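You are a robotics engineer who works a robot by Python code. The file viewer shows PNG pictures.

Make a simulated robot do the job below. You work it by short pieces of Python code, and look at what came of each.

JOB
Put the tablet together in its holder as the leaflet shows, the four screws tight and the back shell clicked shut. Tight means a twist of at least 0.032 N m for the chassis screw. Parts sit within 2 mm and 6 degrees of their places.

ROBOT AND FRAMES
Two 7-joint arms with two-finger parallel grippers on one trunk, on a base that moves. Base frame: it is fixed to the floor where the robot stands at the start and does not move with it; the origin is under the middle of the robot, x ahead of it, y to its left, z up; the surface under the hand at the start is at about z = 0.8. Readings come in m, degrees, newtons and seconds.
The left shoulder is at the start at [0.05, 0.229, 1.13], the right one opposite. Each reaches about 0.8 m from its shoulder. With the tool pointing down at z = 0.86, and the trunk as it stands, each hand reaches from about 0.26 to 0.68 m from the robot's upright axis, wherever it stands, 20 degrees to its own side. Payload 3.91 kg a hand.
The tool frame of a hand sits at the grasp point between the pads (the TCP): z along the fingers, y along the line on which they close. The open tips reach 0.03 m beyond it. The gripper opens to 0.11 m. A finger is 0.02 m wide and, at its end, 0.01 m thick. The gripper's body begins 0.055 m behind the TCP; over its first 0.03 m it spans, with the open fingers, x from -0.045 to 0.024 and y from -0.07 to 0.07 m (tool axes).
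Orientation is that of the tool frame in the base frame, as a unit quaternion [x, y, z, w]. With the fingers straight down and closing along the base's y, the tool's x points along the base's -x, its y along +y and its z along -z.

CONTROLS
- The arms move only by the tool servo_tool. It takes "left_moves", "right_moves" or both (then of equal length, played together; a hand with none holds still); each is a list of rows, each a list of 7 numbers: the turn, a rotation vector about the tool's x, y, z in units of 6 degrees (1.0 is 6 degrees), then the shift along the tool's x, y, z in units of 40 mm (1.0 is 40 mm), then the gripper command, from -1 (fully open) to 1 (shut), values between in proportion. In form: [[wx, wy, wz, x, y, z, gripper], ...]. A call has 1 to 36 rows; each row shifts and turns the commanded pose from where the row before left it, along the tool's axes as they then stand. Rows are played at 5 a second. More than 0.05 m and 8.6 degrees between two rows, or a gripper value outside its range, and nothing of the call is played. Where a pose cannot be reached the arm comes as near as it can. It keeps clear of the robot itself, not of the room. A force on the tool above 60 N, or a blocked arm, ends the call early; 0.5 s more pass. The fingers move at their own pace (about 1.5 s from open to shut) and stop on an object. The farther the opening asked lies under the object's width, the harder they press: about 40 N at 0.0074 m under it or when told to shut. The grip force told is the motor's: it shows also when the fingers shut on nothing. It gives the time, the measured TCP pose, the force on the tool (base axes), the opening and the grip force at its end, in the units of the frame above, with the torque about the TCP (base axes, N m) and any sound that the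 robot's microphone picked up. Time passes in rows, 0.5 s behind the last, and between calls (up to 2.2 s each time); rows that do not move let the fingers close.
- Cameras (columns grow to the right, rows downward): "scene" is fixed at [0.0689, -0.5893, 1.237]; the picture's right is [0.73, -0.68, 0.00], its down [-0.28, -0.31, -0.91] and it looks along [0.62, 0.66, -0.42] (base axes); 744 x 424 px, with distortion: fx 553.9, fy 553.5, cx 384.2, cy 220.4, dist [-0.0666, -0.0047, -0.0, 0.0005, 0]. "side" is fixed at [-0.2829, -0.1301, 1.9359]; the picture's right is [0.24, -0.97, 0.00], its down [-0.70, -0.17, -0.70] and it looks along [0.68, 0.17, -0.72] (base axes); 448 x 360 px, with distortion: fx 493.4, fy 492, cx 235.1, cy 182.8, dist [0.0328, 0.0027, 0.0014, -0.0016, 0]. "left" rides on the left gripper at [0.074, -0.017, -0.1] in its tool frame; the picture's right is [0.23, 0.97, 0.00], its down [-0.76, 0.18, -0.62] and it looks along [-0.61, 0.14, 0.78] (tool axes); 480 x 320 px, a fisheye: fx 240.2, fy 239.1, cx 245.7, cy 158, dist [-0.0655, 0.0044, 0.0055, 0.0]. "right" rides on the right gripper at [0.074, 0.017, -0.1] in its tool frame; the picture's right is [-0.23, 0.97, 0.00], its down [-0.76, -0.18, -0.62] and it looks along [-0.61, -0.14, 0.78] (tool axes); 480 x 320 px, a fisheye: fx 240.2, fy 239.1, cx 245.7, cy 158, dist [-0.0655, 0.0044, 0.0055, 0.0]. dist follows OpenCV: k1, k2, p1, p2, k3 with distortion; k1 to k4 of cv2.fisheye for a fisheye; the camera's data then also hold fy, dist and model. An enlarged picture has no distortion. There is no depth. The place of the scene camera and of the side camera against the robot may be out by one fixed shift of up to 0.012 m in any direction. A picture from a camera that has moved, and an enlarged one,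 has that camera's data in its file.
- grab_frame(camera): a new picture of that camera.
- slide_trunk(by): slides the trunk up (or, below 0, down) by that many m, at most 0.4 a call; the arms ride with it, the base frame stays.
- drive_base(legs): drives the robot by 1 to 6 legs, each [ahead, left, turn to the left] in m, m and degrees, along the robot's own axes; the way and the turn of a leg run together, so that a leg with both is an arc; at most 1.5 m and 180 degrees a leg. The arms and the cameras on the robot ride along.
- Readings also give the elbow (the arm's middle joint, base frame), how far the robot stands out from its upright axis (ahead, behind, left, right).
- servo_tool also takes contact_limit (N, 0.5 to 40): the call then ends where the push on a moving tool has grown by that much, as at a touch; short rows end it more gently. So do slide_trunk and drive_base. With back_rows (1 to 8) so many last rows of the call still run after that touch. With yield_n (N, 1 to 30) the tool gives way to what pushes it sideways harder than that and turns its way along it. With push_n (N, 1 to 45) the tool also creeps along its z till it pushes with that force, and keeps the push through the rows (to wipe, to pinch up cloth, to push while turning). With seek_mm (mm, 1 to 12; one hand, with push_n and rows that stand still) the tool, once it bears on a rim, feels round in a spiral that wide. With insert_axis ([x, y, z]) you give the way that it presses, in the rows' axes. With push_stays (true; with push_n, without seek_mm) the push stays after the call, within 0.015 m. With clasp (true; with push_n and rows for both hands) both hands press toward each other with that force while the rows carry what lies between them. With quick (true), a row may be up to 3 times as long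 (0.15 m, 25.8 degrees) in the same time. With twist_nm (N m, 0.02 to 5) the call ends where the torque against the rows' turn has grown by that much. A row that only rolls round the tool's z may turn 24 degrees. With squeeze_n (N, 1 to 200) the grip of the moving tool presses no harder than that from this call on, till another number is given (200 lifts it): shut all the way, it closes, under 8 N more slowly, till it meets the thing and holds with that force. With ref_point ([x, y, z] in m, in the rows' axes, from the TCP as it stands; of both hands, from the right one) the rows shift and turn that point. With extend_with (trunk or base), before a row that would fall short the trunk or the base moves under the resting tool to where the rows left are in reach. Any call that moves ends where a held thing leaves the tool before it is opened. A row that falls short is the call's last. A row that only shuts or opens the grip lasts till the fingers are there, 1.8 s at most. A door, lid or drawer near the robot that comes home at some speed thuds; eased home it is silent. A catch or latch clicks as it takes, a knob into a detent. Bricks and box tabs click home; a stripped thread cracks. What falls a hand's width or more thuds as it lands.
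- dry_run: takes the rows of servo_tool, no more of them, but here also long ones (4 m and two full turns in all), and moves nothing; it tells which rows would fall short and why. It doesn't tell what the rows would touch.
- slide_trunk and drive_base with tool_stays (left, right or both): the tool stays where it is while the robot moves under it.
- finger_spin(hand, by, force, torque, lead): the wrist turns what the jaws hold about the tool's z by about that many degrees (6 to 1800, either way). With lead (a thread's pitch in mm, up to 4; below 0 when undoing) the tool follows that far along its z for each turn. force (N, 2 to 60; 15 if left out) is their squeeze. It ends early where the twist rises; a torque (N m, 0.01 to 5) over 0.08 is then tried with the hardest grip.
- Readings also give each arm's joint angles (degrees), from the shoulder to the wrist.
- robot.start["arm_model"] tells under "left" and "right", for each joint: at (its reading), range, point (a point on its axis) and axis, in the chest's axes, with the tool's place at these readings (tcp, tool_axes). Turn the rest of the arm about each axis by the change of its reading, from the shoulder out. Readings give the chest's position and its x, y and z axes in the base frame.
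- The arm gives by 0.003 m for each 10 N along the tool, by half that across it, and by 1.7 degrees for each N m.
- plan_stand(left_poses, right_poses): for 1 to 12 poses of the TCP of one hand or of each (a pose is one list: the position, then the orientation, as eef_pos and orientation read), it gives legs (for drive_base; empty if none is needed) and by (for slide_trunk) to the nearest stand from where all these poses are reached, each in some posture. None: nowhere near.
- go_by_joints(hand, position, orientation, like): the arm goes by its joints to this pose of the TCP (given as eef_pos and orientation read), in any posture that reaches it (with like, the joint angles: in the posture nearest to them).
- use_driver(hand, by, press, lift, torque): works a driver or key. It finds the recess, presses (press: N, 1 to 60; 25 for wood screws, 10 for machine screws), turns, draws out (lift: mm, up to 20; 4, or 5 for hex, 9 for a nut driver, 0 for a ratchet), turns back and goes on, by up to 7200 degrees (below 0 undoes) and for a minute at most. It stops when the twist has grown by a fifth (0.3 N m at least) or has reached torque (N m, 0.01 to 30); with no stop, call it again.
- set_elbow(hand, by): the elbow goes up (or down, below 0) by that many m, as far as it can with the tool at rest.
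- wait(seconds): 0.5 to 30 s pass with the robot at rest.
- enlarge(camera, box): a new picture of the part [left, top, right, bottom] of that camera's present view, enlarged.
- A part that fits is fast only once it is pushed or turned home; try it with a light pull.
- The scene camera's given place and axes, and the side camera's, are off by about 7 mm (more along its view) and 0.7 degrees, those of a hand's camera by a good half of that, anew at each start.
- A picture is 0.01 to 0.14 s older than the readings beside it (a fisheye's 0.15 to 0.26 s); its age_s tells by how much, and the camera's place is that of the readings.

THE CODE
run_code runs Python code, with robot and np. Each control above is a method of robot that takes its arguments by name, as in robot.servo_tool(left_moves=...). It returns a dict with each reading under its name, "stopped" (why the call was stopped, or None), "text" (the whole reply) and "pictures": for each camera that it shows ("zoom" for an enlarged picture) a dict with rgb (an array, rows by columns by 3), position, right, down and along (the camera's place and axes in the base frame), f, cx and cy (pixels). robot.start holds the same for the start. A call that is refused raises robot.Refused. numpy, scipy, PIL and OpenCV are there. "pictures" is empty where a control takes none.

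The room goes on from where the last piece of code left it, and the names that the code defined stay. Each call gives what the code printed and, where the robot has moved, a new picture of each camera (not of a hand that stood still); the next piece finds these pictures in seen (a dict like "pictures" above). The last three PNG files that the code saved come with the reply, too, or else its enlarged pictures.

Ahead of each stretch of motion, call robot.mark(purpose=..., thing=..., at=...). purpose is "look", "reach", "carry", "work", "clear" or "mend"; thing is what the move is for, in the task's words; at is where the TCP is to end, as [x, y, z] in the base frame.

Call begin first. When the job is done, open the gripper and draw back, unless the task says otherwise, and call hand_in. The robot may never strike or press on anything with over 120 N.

Request:
begin()

```text
The code runs in /workdir/runs/start0.
time: 0.0
left_eef_pos: [0.5004, 0.0527, 1.0501]
left_orientation: [0.0, 1.0, 0.0, -0.001]
left_wrist_force: [-0.1, -0.4, -0.6]
left_torque: [-0.01, 0.02, 0.02]
left_width: 0.1098
left_grasp_force: 0.0
left_joint angles: [95.7, 17.0, -77.7, 78.8, -87.2, 104.7, -117.3]
left_elbow: [0.3499, 0.301, 1.1642]
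right_eef_pos: [0.3872, -0.2961, 1.0504]
right_orientation: [0.0, 1.0, 0.0, 0.0]
right_wrist_force: [0.4, 0.7, 0.5]
right_torque: [-0.02, 0.01, 0.0]
right_width: 0.1101
right_grasp_force: 0.2
right_joint angles: [-23.5, 129.4, 27.7, 115.1, 122.5, -74.5, 38.1]
right_elbow: [0.1504, -0.4618, 1.3097]
trunk travel left (down, up): [-0.35, 0.153]
robot x, y, heading: [0.0026, -0.0056, 0.1]
stands out: [0.547, 0.295, 0.368, 0.538]
chest position: [-0.0009, -0.0004, 1.1308]
chest axes: [[1.0, 0.0, 0.0], [0.0, 1.0, 0.0], [0.0, 0.0, 1.0]]
at 0 s; pictures: scene, right, left, side
```

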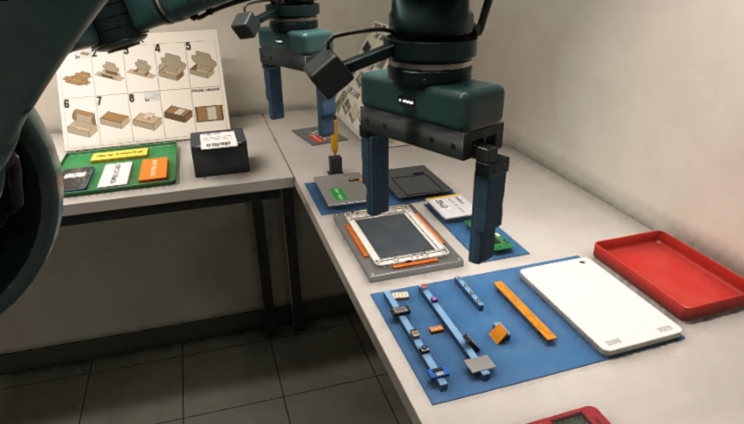

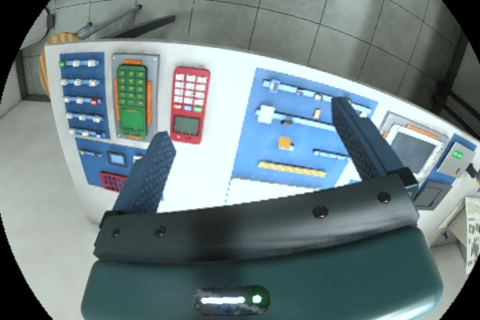

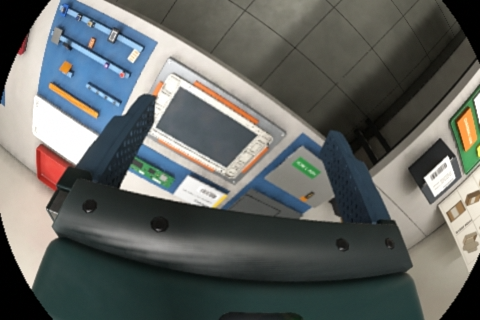

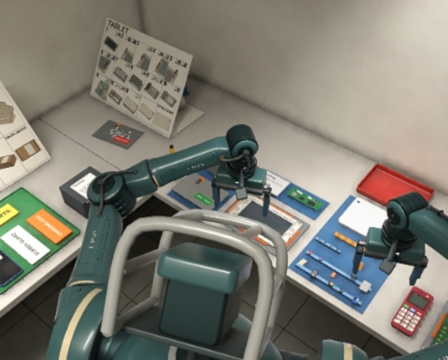

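```python
import numpy as np, cv2
from PIL import Image
print(robot.start.keys())
for k,v in robot.start['pictures'].items():
    print(k,{a:(b if a!='rgb' else b.shape) for a,b in v.items()})
print(robot.start['arm_model'])
r=robot.enlarge(camera='side',box=[85,10,200,140])
print(r['text'])
z=r['pictures']['zoom']; print(z['rgb'].shape)
Image.fromarray(z['rgb']).save('a.png')
```

```text
dict_keys(['stopped', 'text', 'time', 'left_eef_pos', 'left_orientation', 'left_wrist_force', 'left_torque', 'left_width', 'left_grasp_force', 'left_joint angles', 'left_elbow', 'right_eef_pos', 'right_orientation', 'right_wrist_force', 'right_torque', 'right_width', 'right_grasp_force', 'right_joint angles', 'right_elbow', 'trunk travel left (down, up)', 'robot x, y, heading', 'stands out', 'chest position', 'chest axes', 'pictures', 'arm_model'])
scene {'position': array([ 0.0689, -0.5893,  1.237 ]), 'right': array([ 0.7314, -0.6819,  0.    ]), 'down': array([-0.2846, -0.3053, -0.9088]), 'along': array([ 0.6197,  0.6647, -0.4173]), 'f': 553.9, 'cx': 384.2, 'cy': 220.4, 'fy': 553.5, 'dist': array([-0.0666, -0.0047, -0.    ,  0.0005,  0.    ]), 'model': 'radial', 'age_s': 0.122, 'rgb': (424, 744, 3)}
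right {'position': array([ 0.3143, -0.2777,  1.1493]), 'right': array([ 2.280e-01,  9.737e-01, -6.000e-04]), 'down': array([ 0.7622, -0.1781,  0.6225]), 'along': array([ 0.606 , -0.1424, -0.7826]), 'f': 240.2, 'cx': 245.7, 'cy': 158.0, 'fy': 239.1, 'dist': array([-0.0655,  0.0044,  0.0055,  0.    ]), 'model': 'fisheye', 'age_s': 0.208, 'rgb': (320, 480, 3)}
left {'position': array([0.4287, 0.0348, 1.1516]), 'right': array([-0.2263,  0.9741, -0.0016]), 'down': array([0.7615, 0.178 , 0.6232]), 'along': array([ 0.6072,  0.1398, -0.7821]), 'f': 240.2, 'cx': 245.7, 'cy': 158.0, 'fy': 239.1, 'dist': array([-0.0655,  0.0044,  0.0055,  0.    ]), 'model': 'fisheye', 'age_s': 0.177, 'rgb': (320, 480, 3)}
side {'position': array([-0.2829, -0.1301,  1.9359]), 'right': array([ 0.2431, -0.97  ,  0.    ]), 'down': array([-0.6959, -0.1744, -0.6967]), 'along': array([ 0.6757,  0.1694, -0.7174]), 'f': 493.4, 'cx': 235.1, 'cy': 182.8, 'fy': 492.0, 'dist': array([ 0.0328,  0.0027,  0.0014, -0.0016,  0.    ]), 'model': 'radial', 'age_s': 0.112, 'rgb': (360, 448, 3)}
{'left': {'at': [95.71, 16.96, -77.72, 78.75, -87.24, 104.71, -117.27], 'range': [[-66.0, 170.0], [-23.0, 147.0], [-147.0, 147.0], [2.0, 144.0], [-164.0, 164.0], [-115.0, 115.0], [-172.0, 172.0]], 'point': [[0.05, 0.1646, 0.0], [0.05, 0.229, 0.0], [0.1385, 0.2561, 0.0088], [0.3503, 0.3007, 0.0343], [0.4105, 0.2276, 0.0596], [0.5009, 0.0522, 0.1114], [0.5009, 0.0522, 0.0564]], 'axis': [[0.0, -1.0, 0.0], [-0.0995, 0.0, 0.995], [-0.9518, -0.2917, -0.0951], [0.1589, -0.2035, -0.9661], [-0.4431, 0.8598, -0.254], [0.8889, 0.4581, -0.0001], [0.0, 0.0001, 1.0]], 'slides': [False, False, False, False, False, False, False], 'tcp': [0.5009, 0.0522, -0.0786], 'tool_axes': [[-1.0, 0.0002, 0.0], [0.0002, 1.0, -0.0001], [0.0, -0.0001, -1.0]]},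 'right': {'at': [-23.49, 129.4, 27.75, 115.08, 122.51, -74.49, 38.11], 'range': [[-66.0, 170.0], [-23.0, 147.0], [-147.0, 147.0], [2.0, 144.0], [-164.0, 164.0], [-115.0, 115.0], [-172.0, 172.0]], 'point': [[0.05, -0.1646, 0.0], [0.05, -0.229, 0.0], [0.0735, -0.3009, 0.0541], [0.1475, -0.4626, 0.18], [0.233, -0.417, 0.1647], [0.3876, -0.2956, 0.1102], [0.3875, -0.2956, 0.0552]], 'axis': [[0.0, -1.0, 0.0], [-0.9172, 0.0, 0.3985], [0.253, -0.7727, 0.5822], [-0.1544, 0.5618, 0.8127], [0.7578, 0.5952, -0.2674], [0.6176, -0.7865, -0.0002], [-0.0001, 0.0002, -1.0]], 'slides': [False, False, False, False, False, False, False], 'tcp': [0.3875, -0.2955, -0.0798], 'tool_axes': [[-1.0, -0.0005, 0.0001], [-0.0005, 1.0, 0.0002], [-0.0001, 0.0002, -1.0]]}}
2.76 times; it has an f, cx and cy of its own
(358, 448, 3)
at 0 s; pictures: a.png
```

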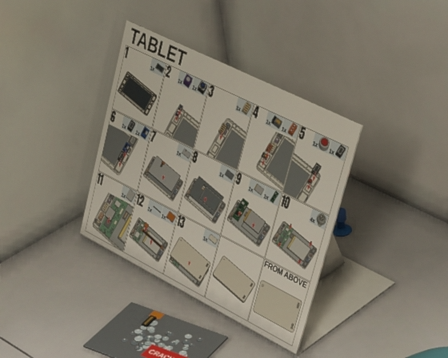

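```python
def zoom(cam,box,name=None,up=1):
    r=robot.enlarge(camera=cam,box=[int(b) for b in box])
    z=r['pictures']['zoom']
    if name:
        im=Image.fromarray(z['rgb'])
        if up!=1: im=im.resize((int(im.width*up),int(im.height*up)),Image.LANCZOS)
        im.save(name)
    return z
zoom('side',[95,20,155,68],'a.png',2.5)
zoom('side',[140,40,200,88],'b.png',2.5)
zoom('side',[88,60,148,108],'c.png',2.5)
```

```text
at 0 s; pictures: a.png, b.png, c.png
```

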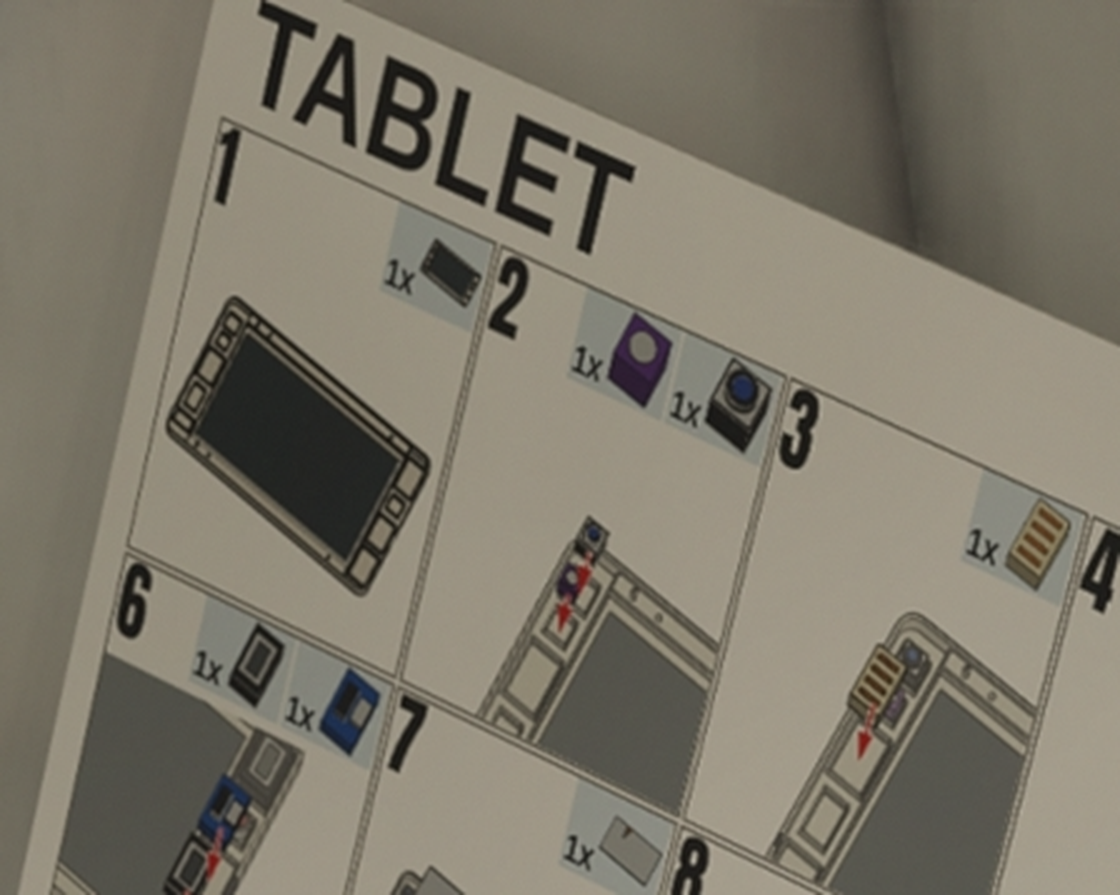

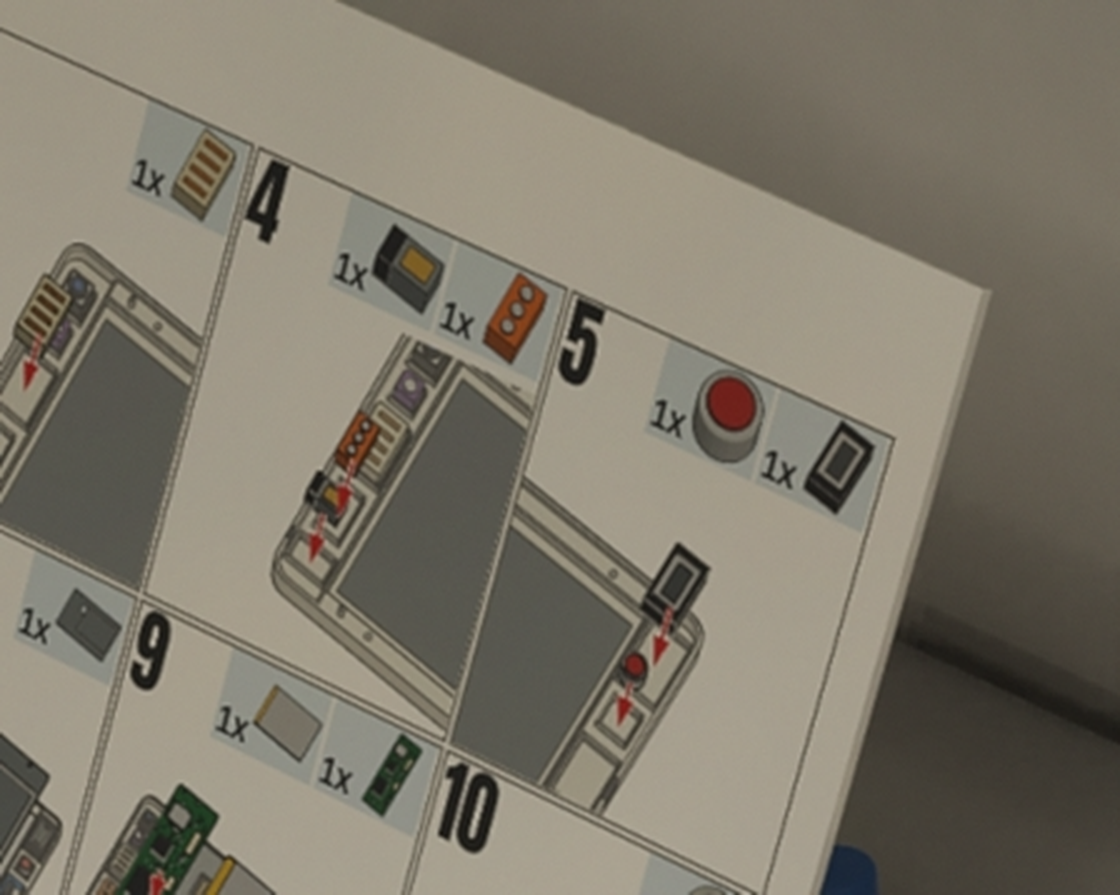

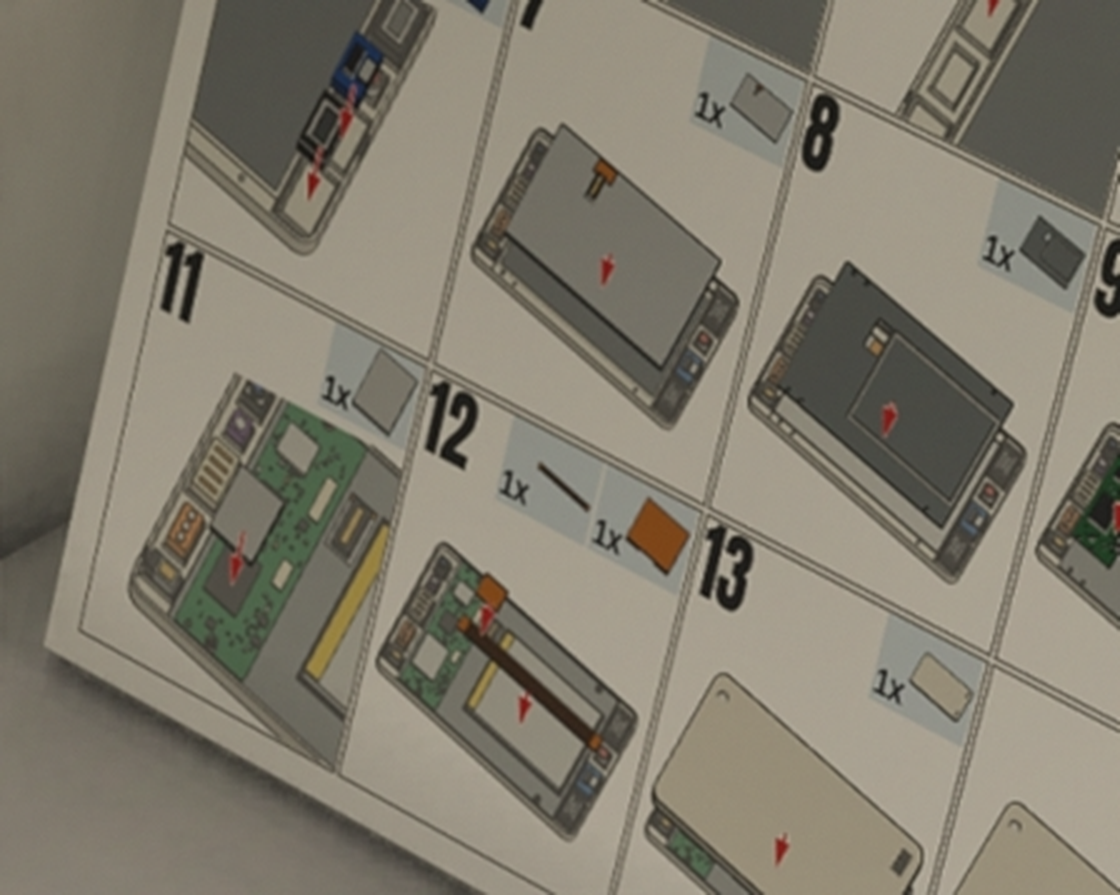

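```python
zoom('side',[130,68,190,116],'a.png',2.5)
zoom('side',[118,90,178,138],'b.png',2.5)
zoom('side',[85,105,160,165],'c.png',2.5)
```

```text
at 0 s; pictures: a.png, b.png, c.png
```

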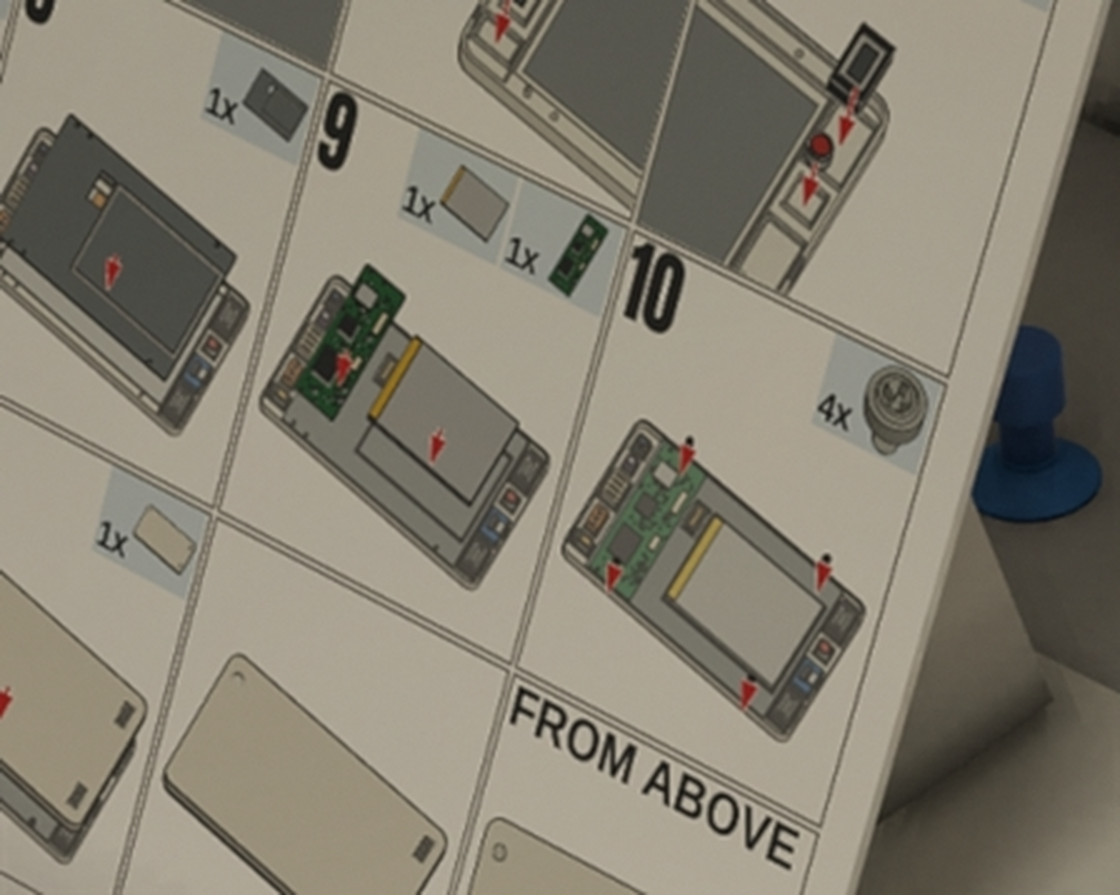

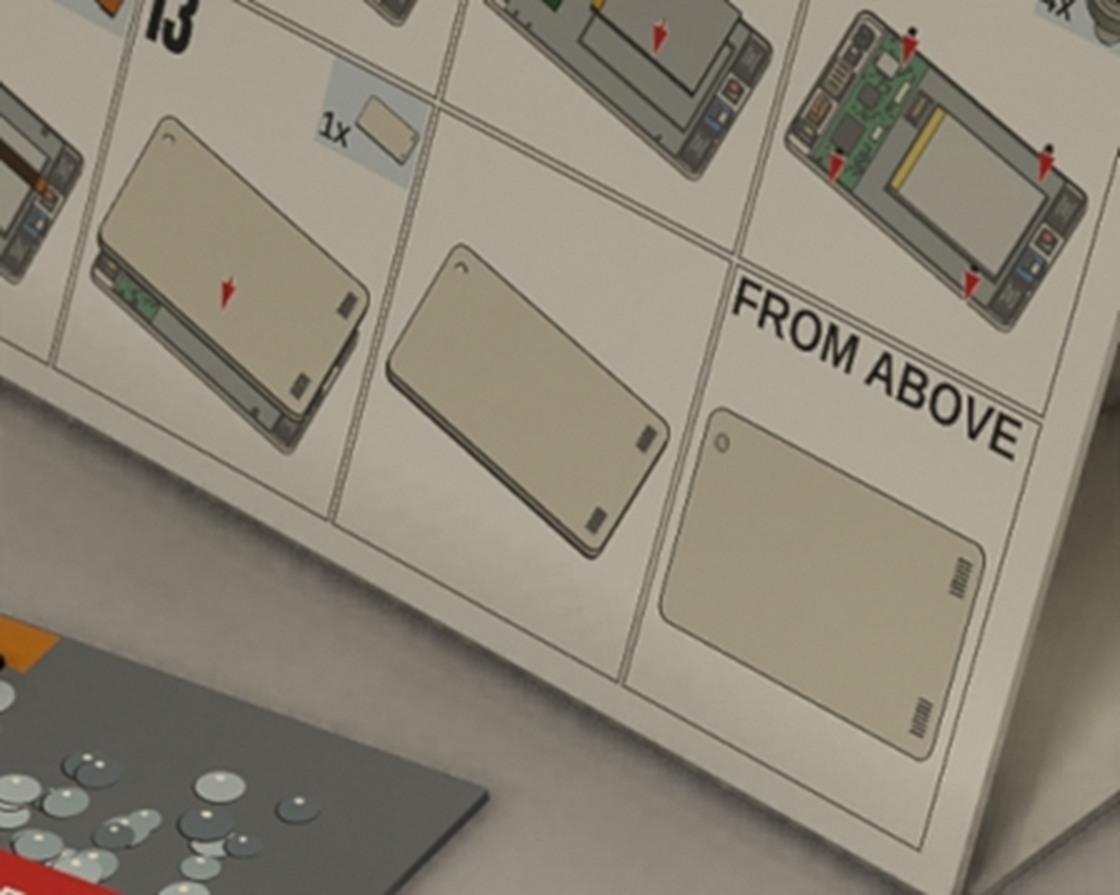

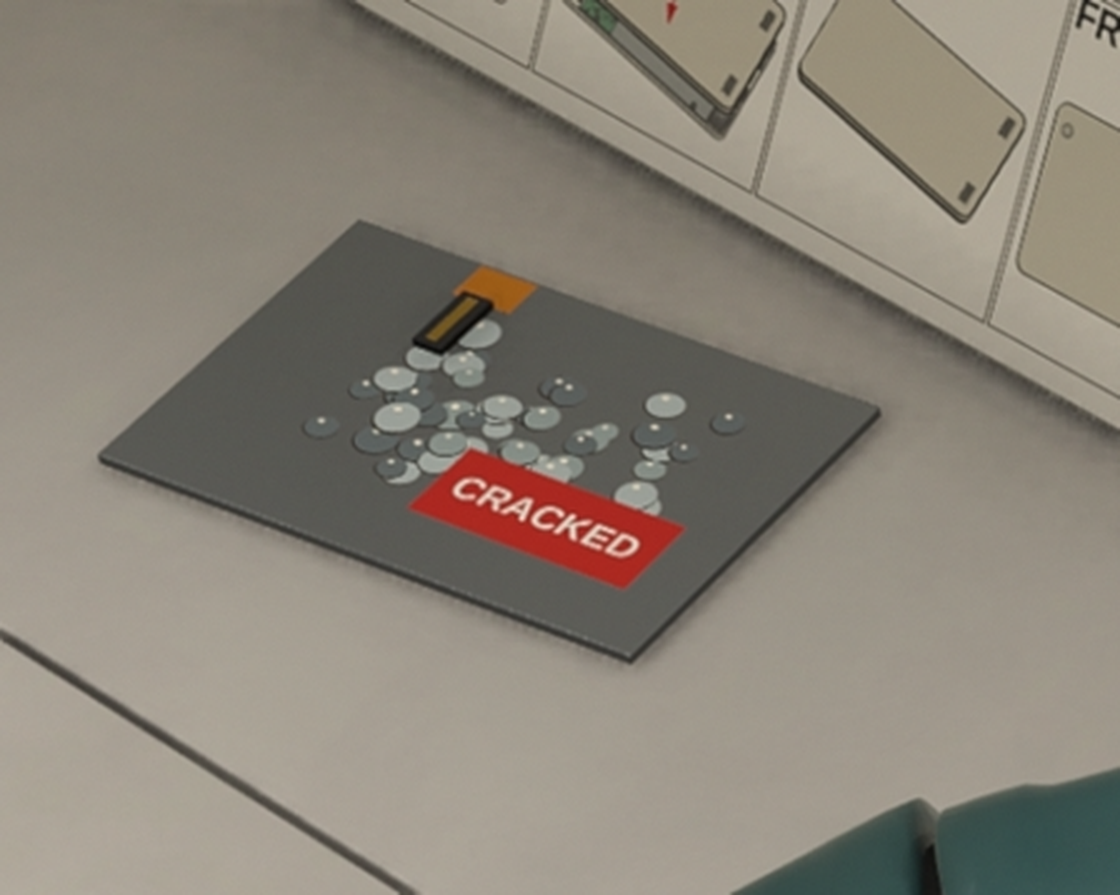

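```python
zoom('scene',[365,265,565,410],'a.png',1.8)
zoom('scene',[325,190,485,290],'b.png',1.8)
zoom('scene',[295,125,495,240],'c.png',1.8)
```

```text
at 0 s; pictures: a.png, b.png, c.png
```

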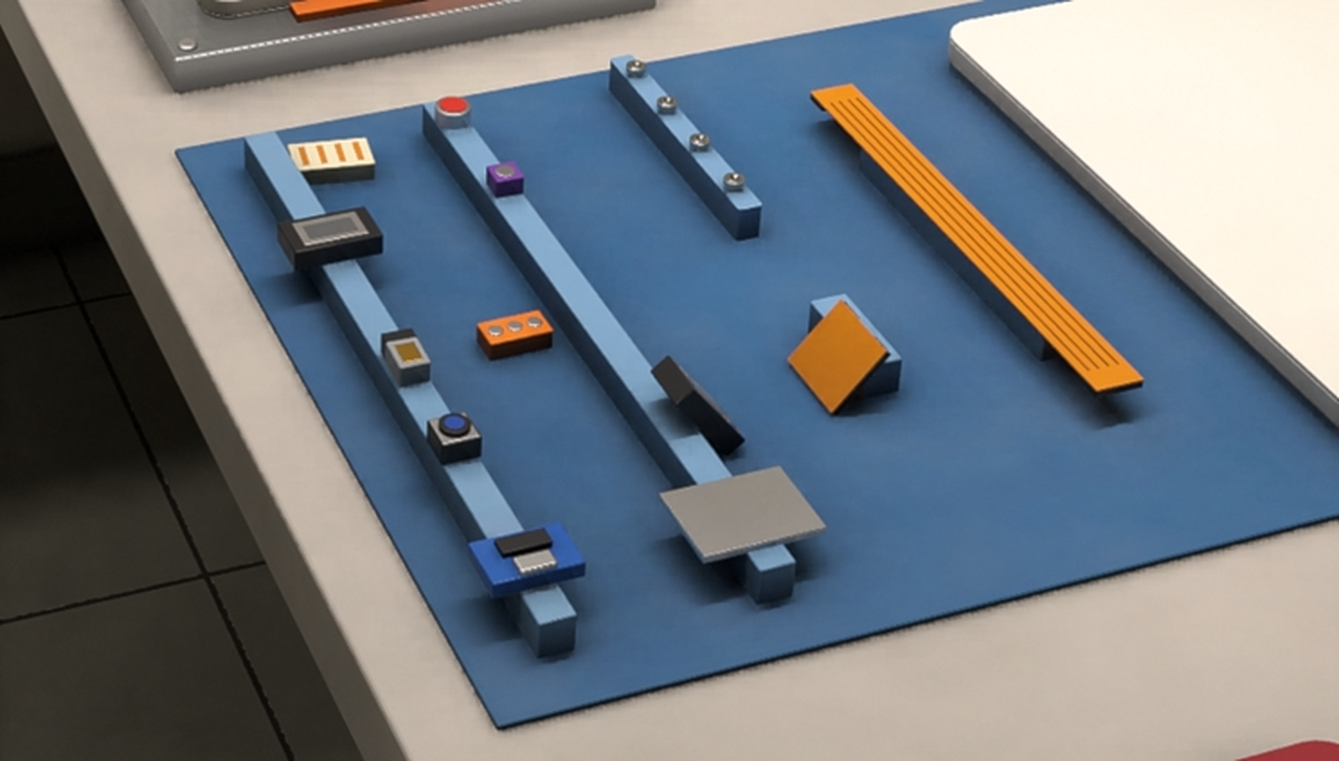

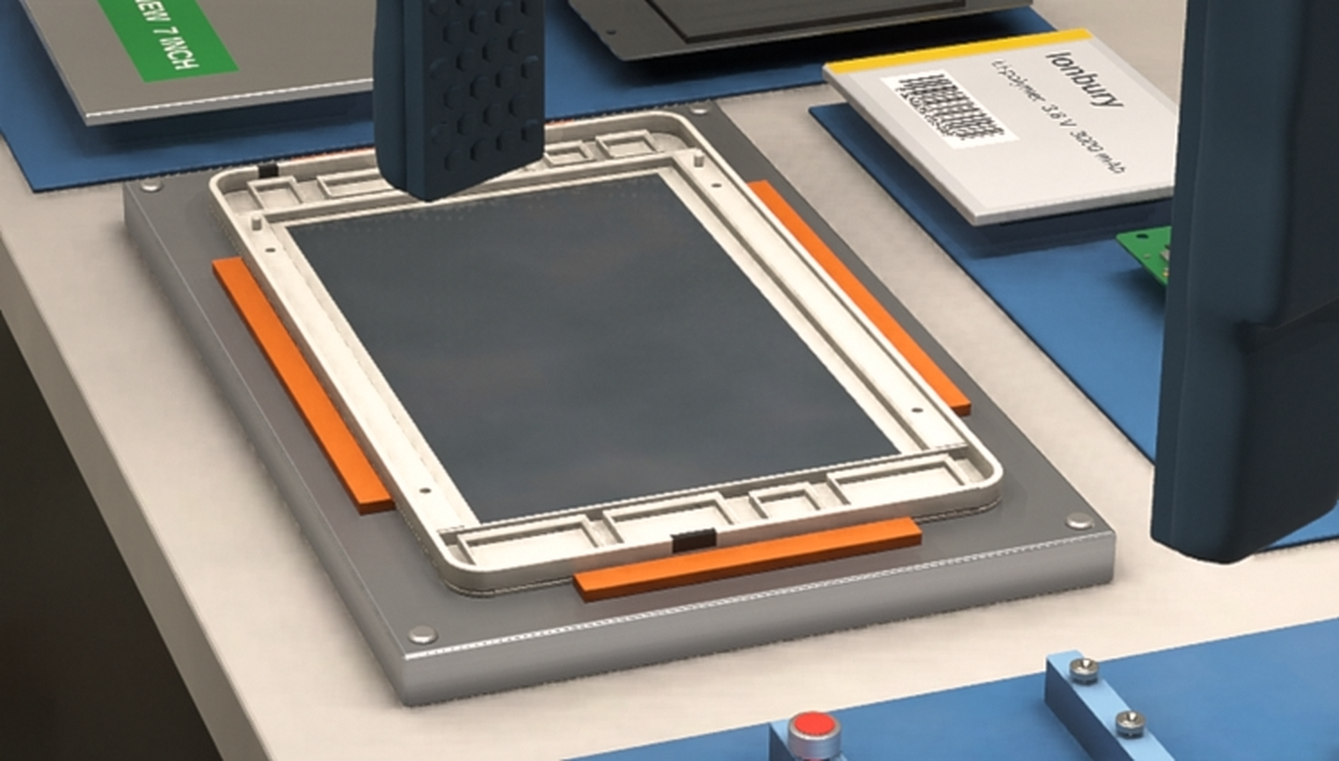

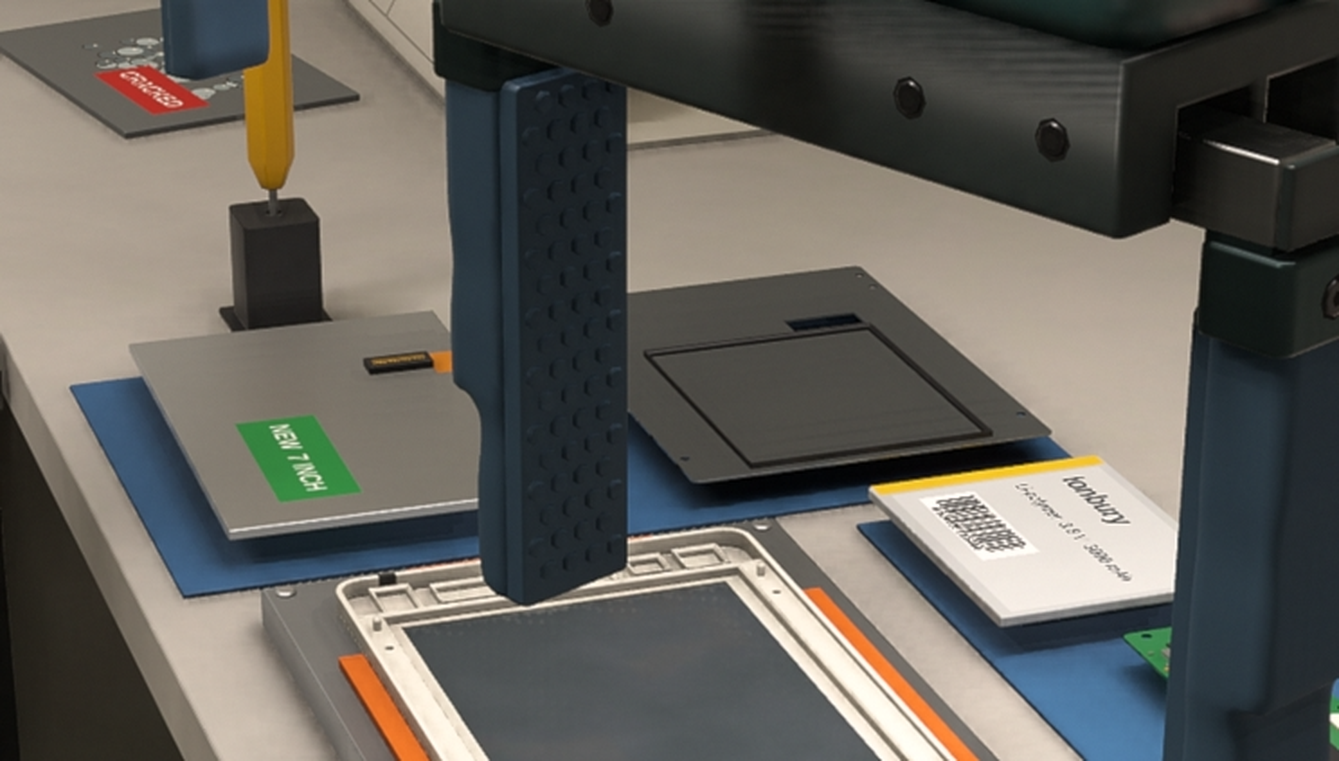

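```python
zoom('side',[160,135,300,247],'a.png',2.5)
zoom('side',[285,160,448,330],'b.png',2.5)
zoom('scene',[490,215,744,360],'c.png',1.6)
```

```text
at 0 s; pictures: a.png, b.png, c.png
```

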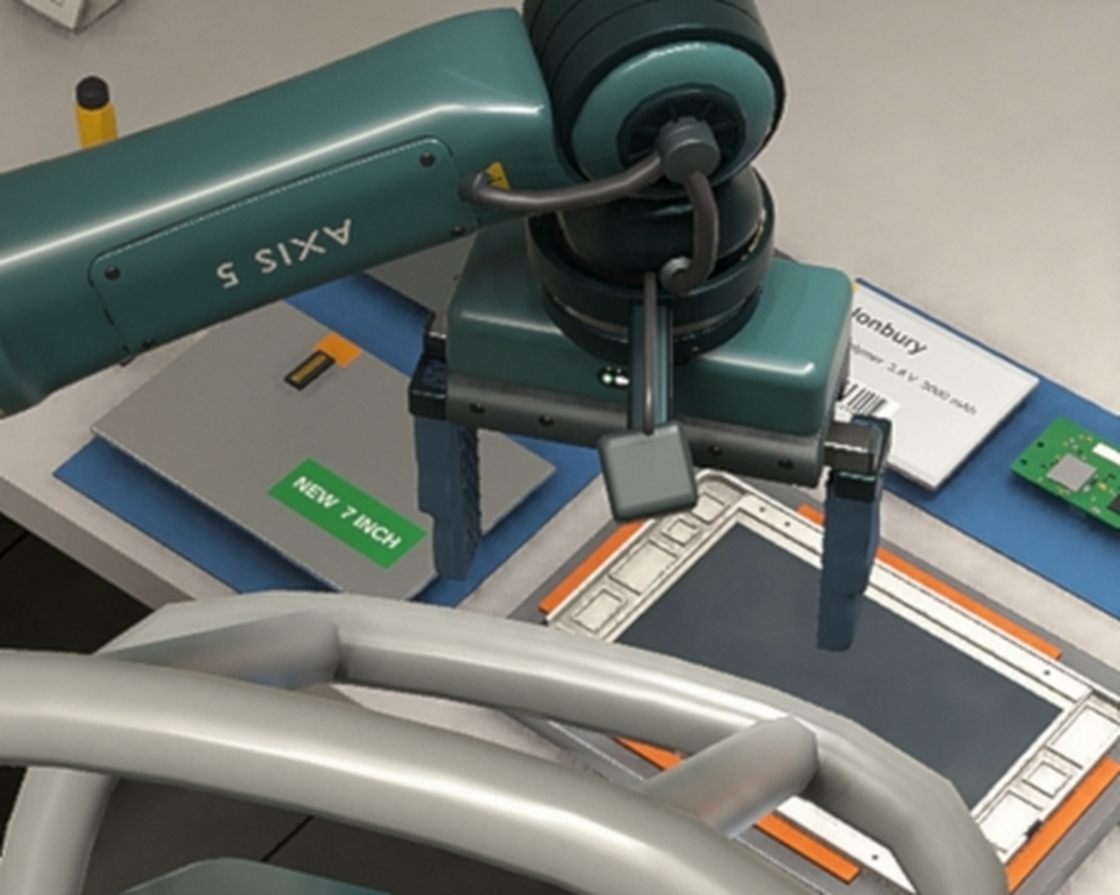

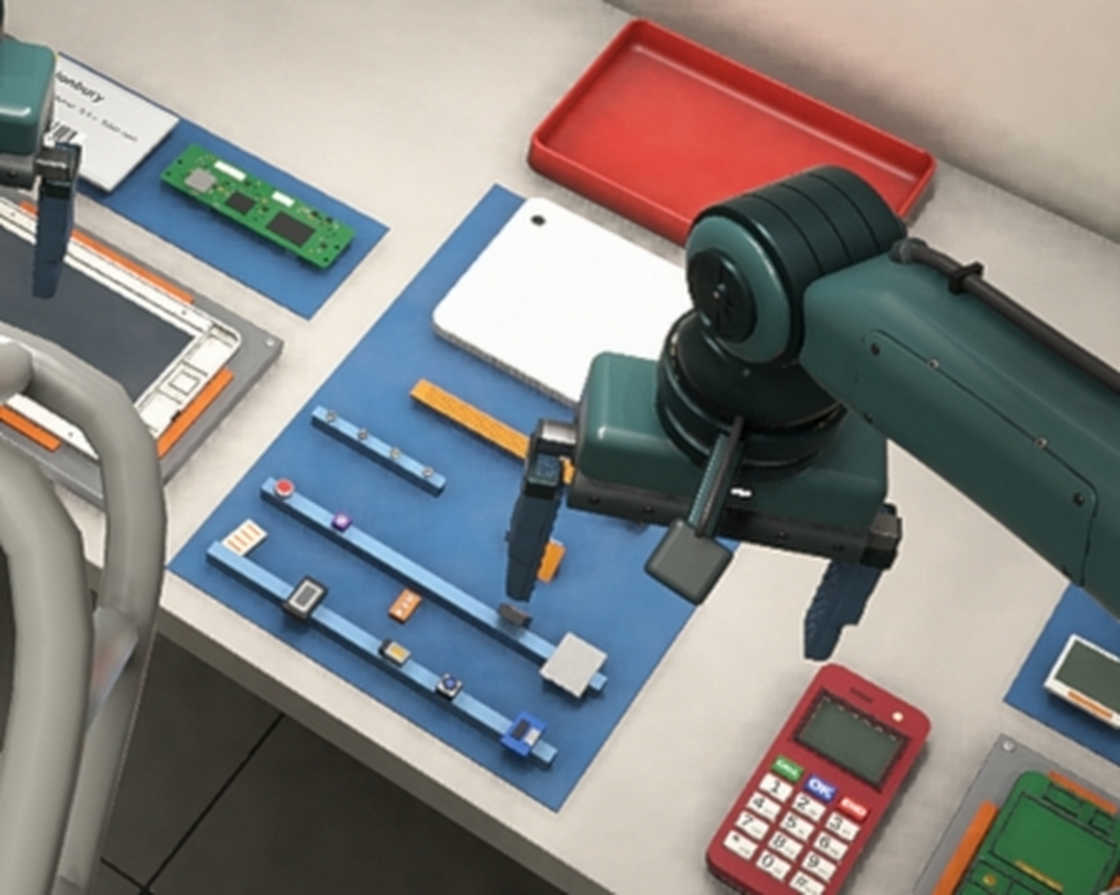

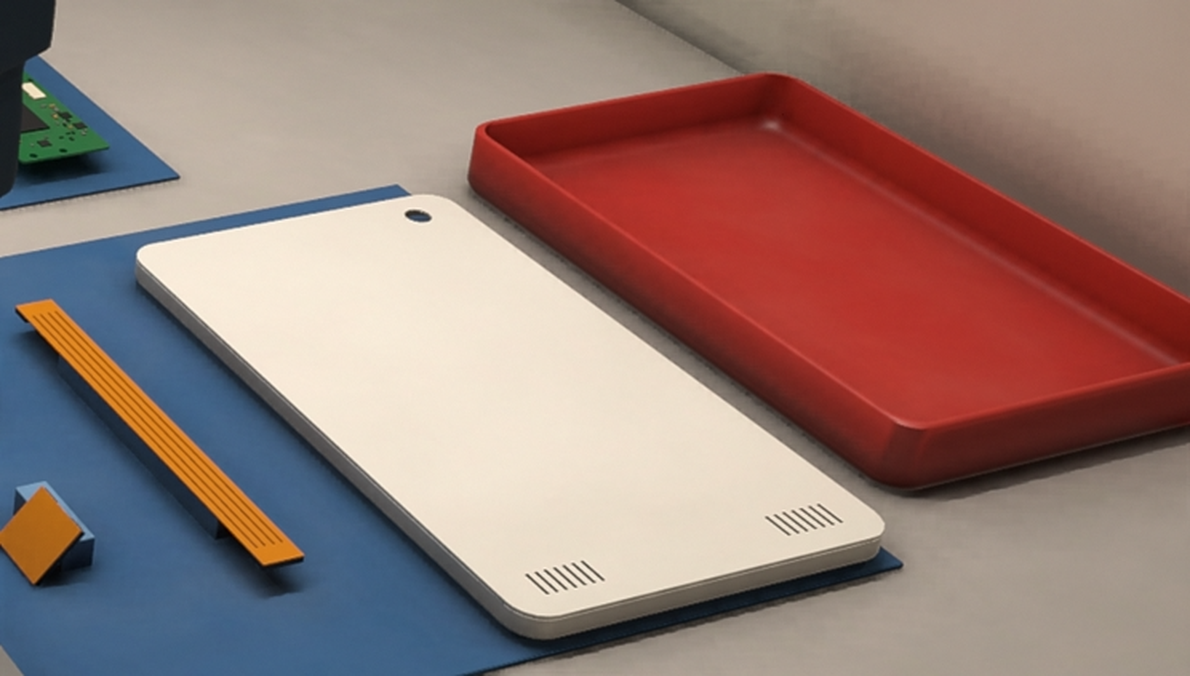

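```python
zoom('right',[235,60,385,200],'a.png',2.5)
zoom('left',[140,50,300,190],'b.png',2.5)
zoom('left',[25,0,165,130],'c.png',2.5)
```

```text
at 0 s; pictures: a.png, b.png, c.png
```

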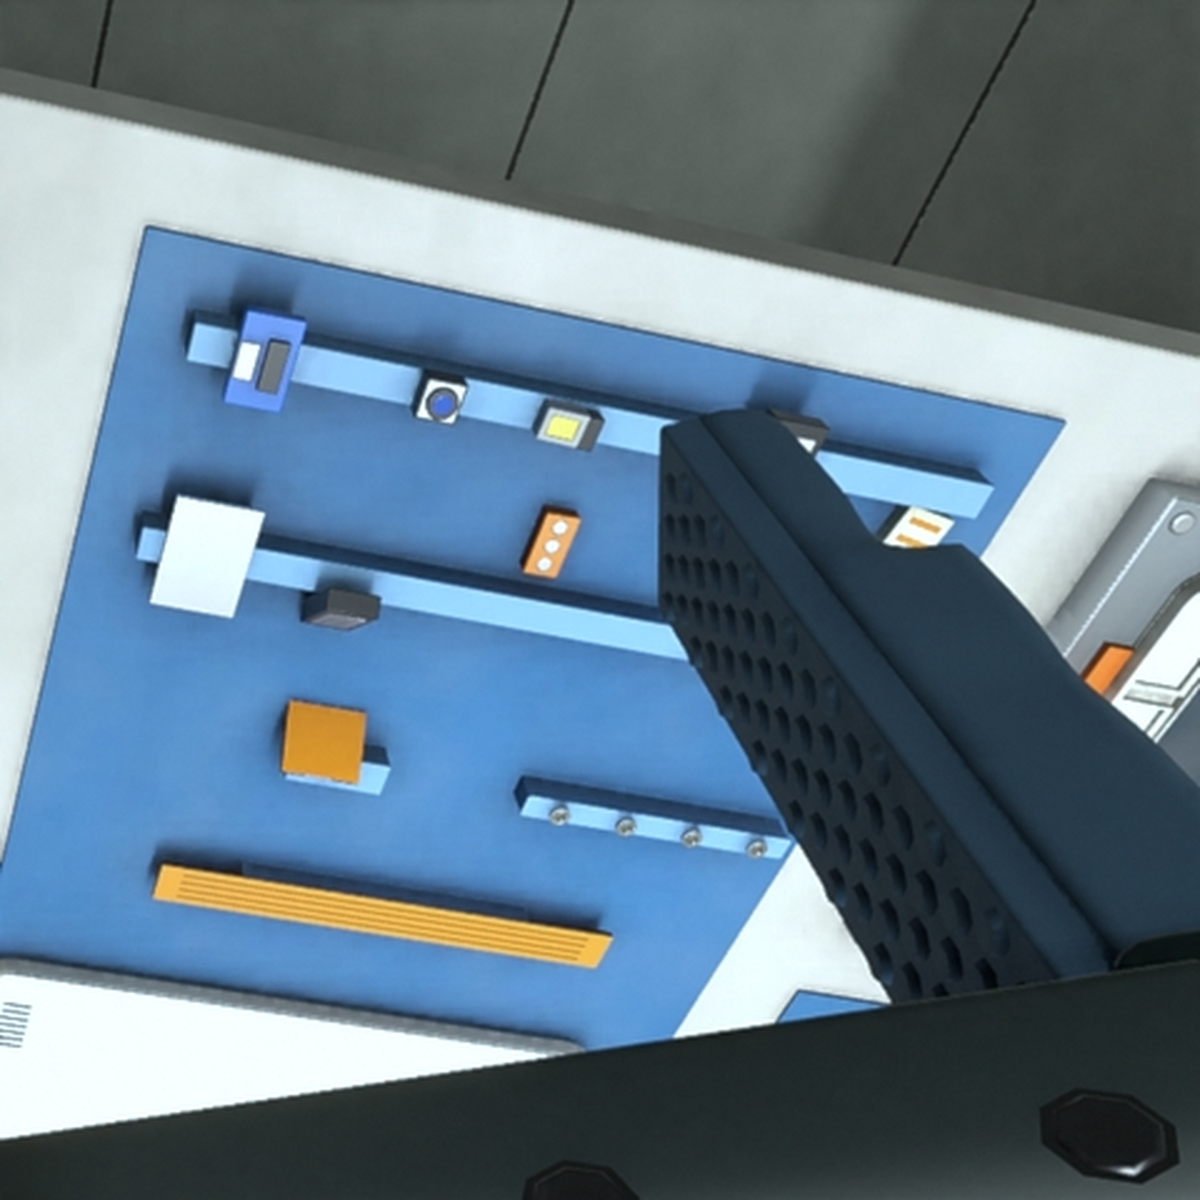

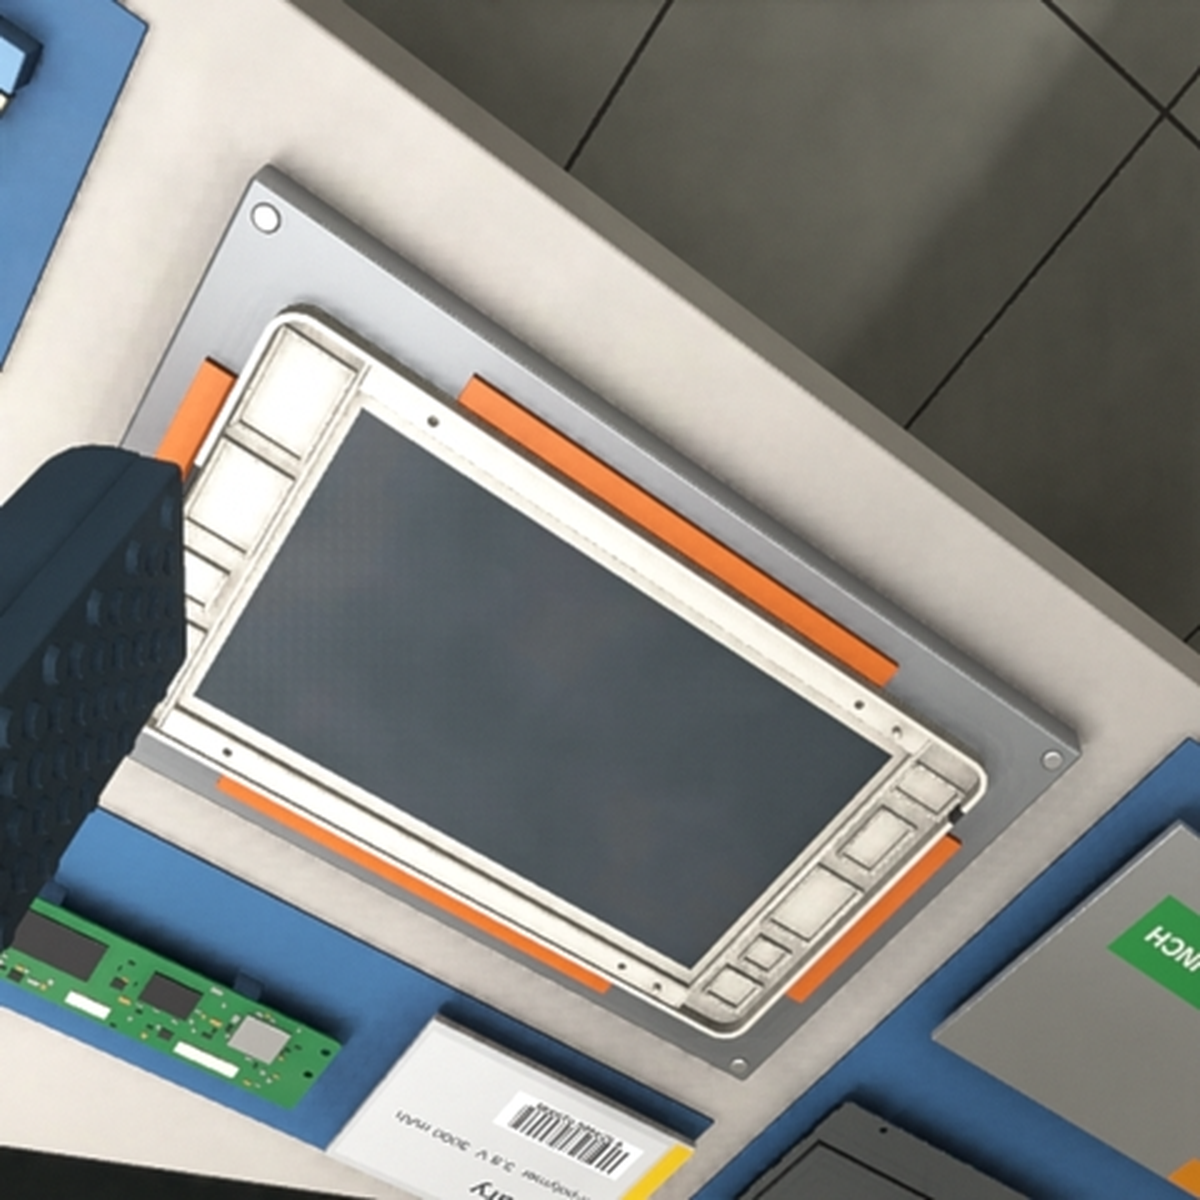

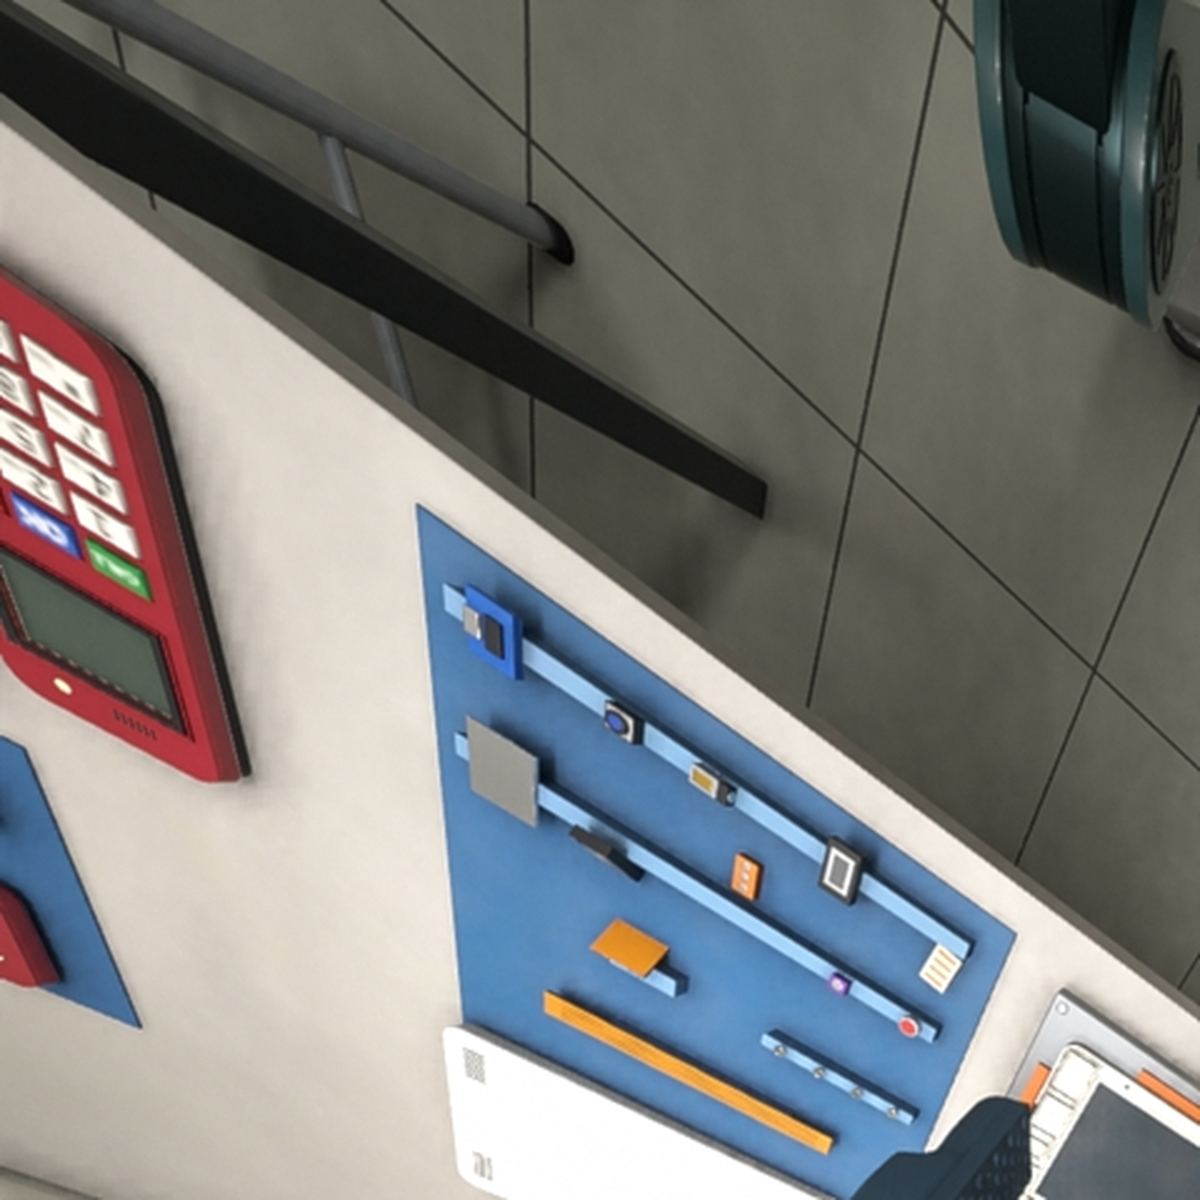

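```python
from scipy.spatial.transform import Rotation as Rot
from scipy.optimize import least_squares
import pickle, time
np.set_printoptions(precision=4,suppress=True,linewidth=160)
z=zoom('left',[140,50,300,190]); print({a:(b if a!='rgb' else b.shape) for a,b in z.items()})
z=zoom('scene',[325,190,485,290]); print({a:(b if a!='rgb' else b.shape) for a,b in z.items()})
def camR(c): return np.array([c['right'],c['down'],c['along']],float)
def proj(c,P):
    P=np.asarray(P,float); q=(P-np.asarray(c['position']))@camR(c).T
    x=q[...,0]/q[...,2]; y=q[...,1]/q[...,2]
    fy=c.get('fy',c['f']); d=c.get('dist',None)
    if d is not None and np.any(d):
        if c.get('model')=='fisheye':
            r=np.hypot(q[...,0],q[...,1]); th=np.arctan2(r,q[...,2])
            td=th*(1+d[0]*th**2+d[1]*th**4+d[2]*th**6+d[3]*th**8)
            x=q[...,0]/np.maximum(r,1e-9)*td; y=q[...,1]/np.maximum(r,1e-9)*td
        else:
            r2=x*x+y*y; k=1+d[0]*r2+d[1]*r2**2+d[4]*r2**3
            x,y=x*k+2*d[2]*x*y+d[3]*(r2+2*x*x), y*k+d[2]*(r2+2*y*y)+2*d[3]*x*y
    return np.stack([c['f']*x+c['cx'],fy*y+c['cy']],-1)
def ortho(c,x0,x1,y0,y1,z,res):
    # picture: up = +x, left = +y
    xs=np.arange(x1,x0,-res); ys=np.arange(y1,y0,-res)
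    X,Y=np.meshgrid(xs,ys,indexing='ij')
    uv=proj(c,np.stack([X,Y,np.full_like(X,z)],-1)).astype(np.float32)
    return cv2.remap(c['rgb'],uv[...,0],uv[...,1],cv2.INTER_CUBIC)
def grid(im,x0,x1,y0,y1,res,step):
    im=im.copy()
    for x in np.arange(np.ceil(x0/step)*step,x1,step):
        r=int(round((x1-x)/res)); cv2.line(im,(0,r),(im.shape[1],r),(255,255,0),1); cv2.putText(im,'%.2f'%x,(2,r-2),0,0.45,(255,0,0),1)
    for y in np.arange(np.ceil(y0/step)*step,y1,step):
        r=int(round((y1-y)/res)); cv2.line(im,(r,0),(r,im.shape[0]),(255,255,0),1); cv2.putText(im,'%.2f'%y,(r+2,12),0,0.45,(255,0,0),1)
    return im
P0=robot.start['pictures']
for n,f in (('side','a.png'),('scene','b.png')):
    im=ortho(P0[n],0.1,1.2,-0.7,0.9,0.8,0.0012)
    Image.fromarray(grid(im,0.1,1.2,-0.7,0.9,0.0012,0.1)).save(f)
```

```text
{'position': array([0.4287, 0.0348, 1.1516]), 'right': array([-0.2263,  0.9741, -0.0016]), 'down': array([0.7615, 0.178 , 0.6232]), 'along': array([ 0.6072,  0.1398, -0.7821]), 'f': 615.0, 'cx': 324.5, 'cy': 361.4, 'age_s': 0.177, 'rgb': (480, 480, 3)}
{'position': array([ 0.0689, -0.5893,  1.237 ]), 'right': array([ 0.7314, -0.6819,  0.    ]), 'down': array([-0.2846, -0.3053, -0.9088]), 'along': array([ 0.6197,  0.6647, -0.4173]), 'f': 2335.9, 'cx': 283.8, 'cy': 128.4, 'age_s': 0.122, 'rgb': (423, 744, 3)}
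at 0 s; pictures: a.png, b.png
```

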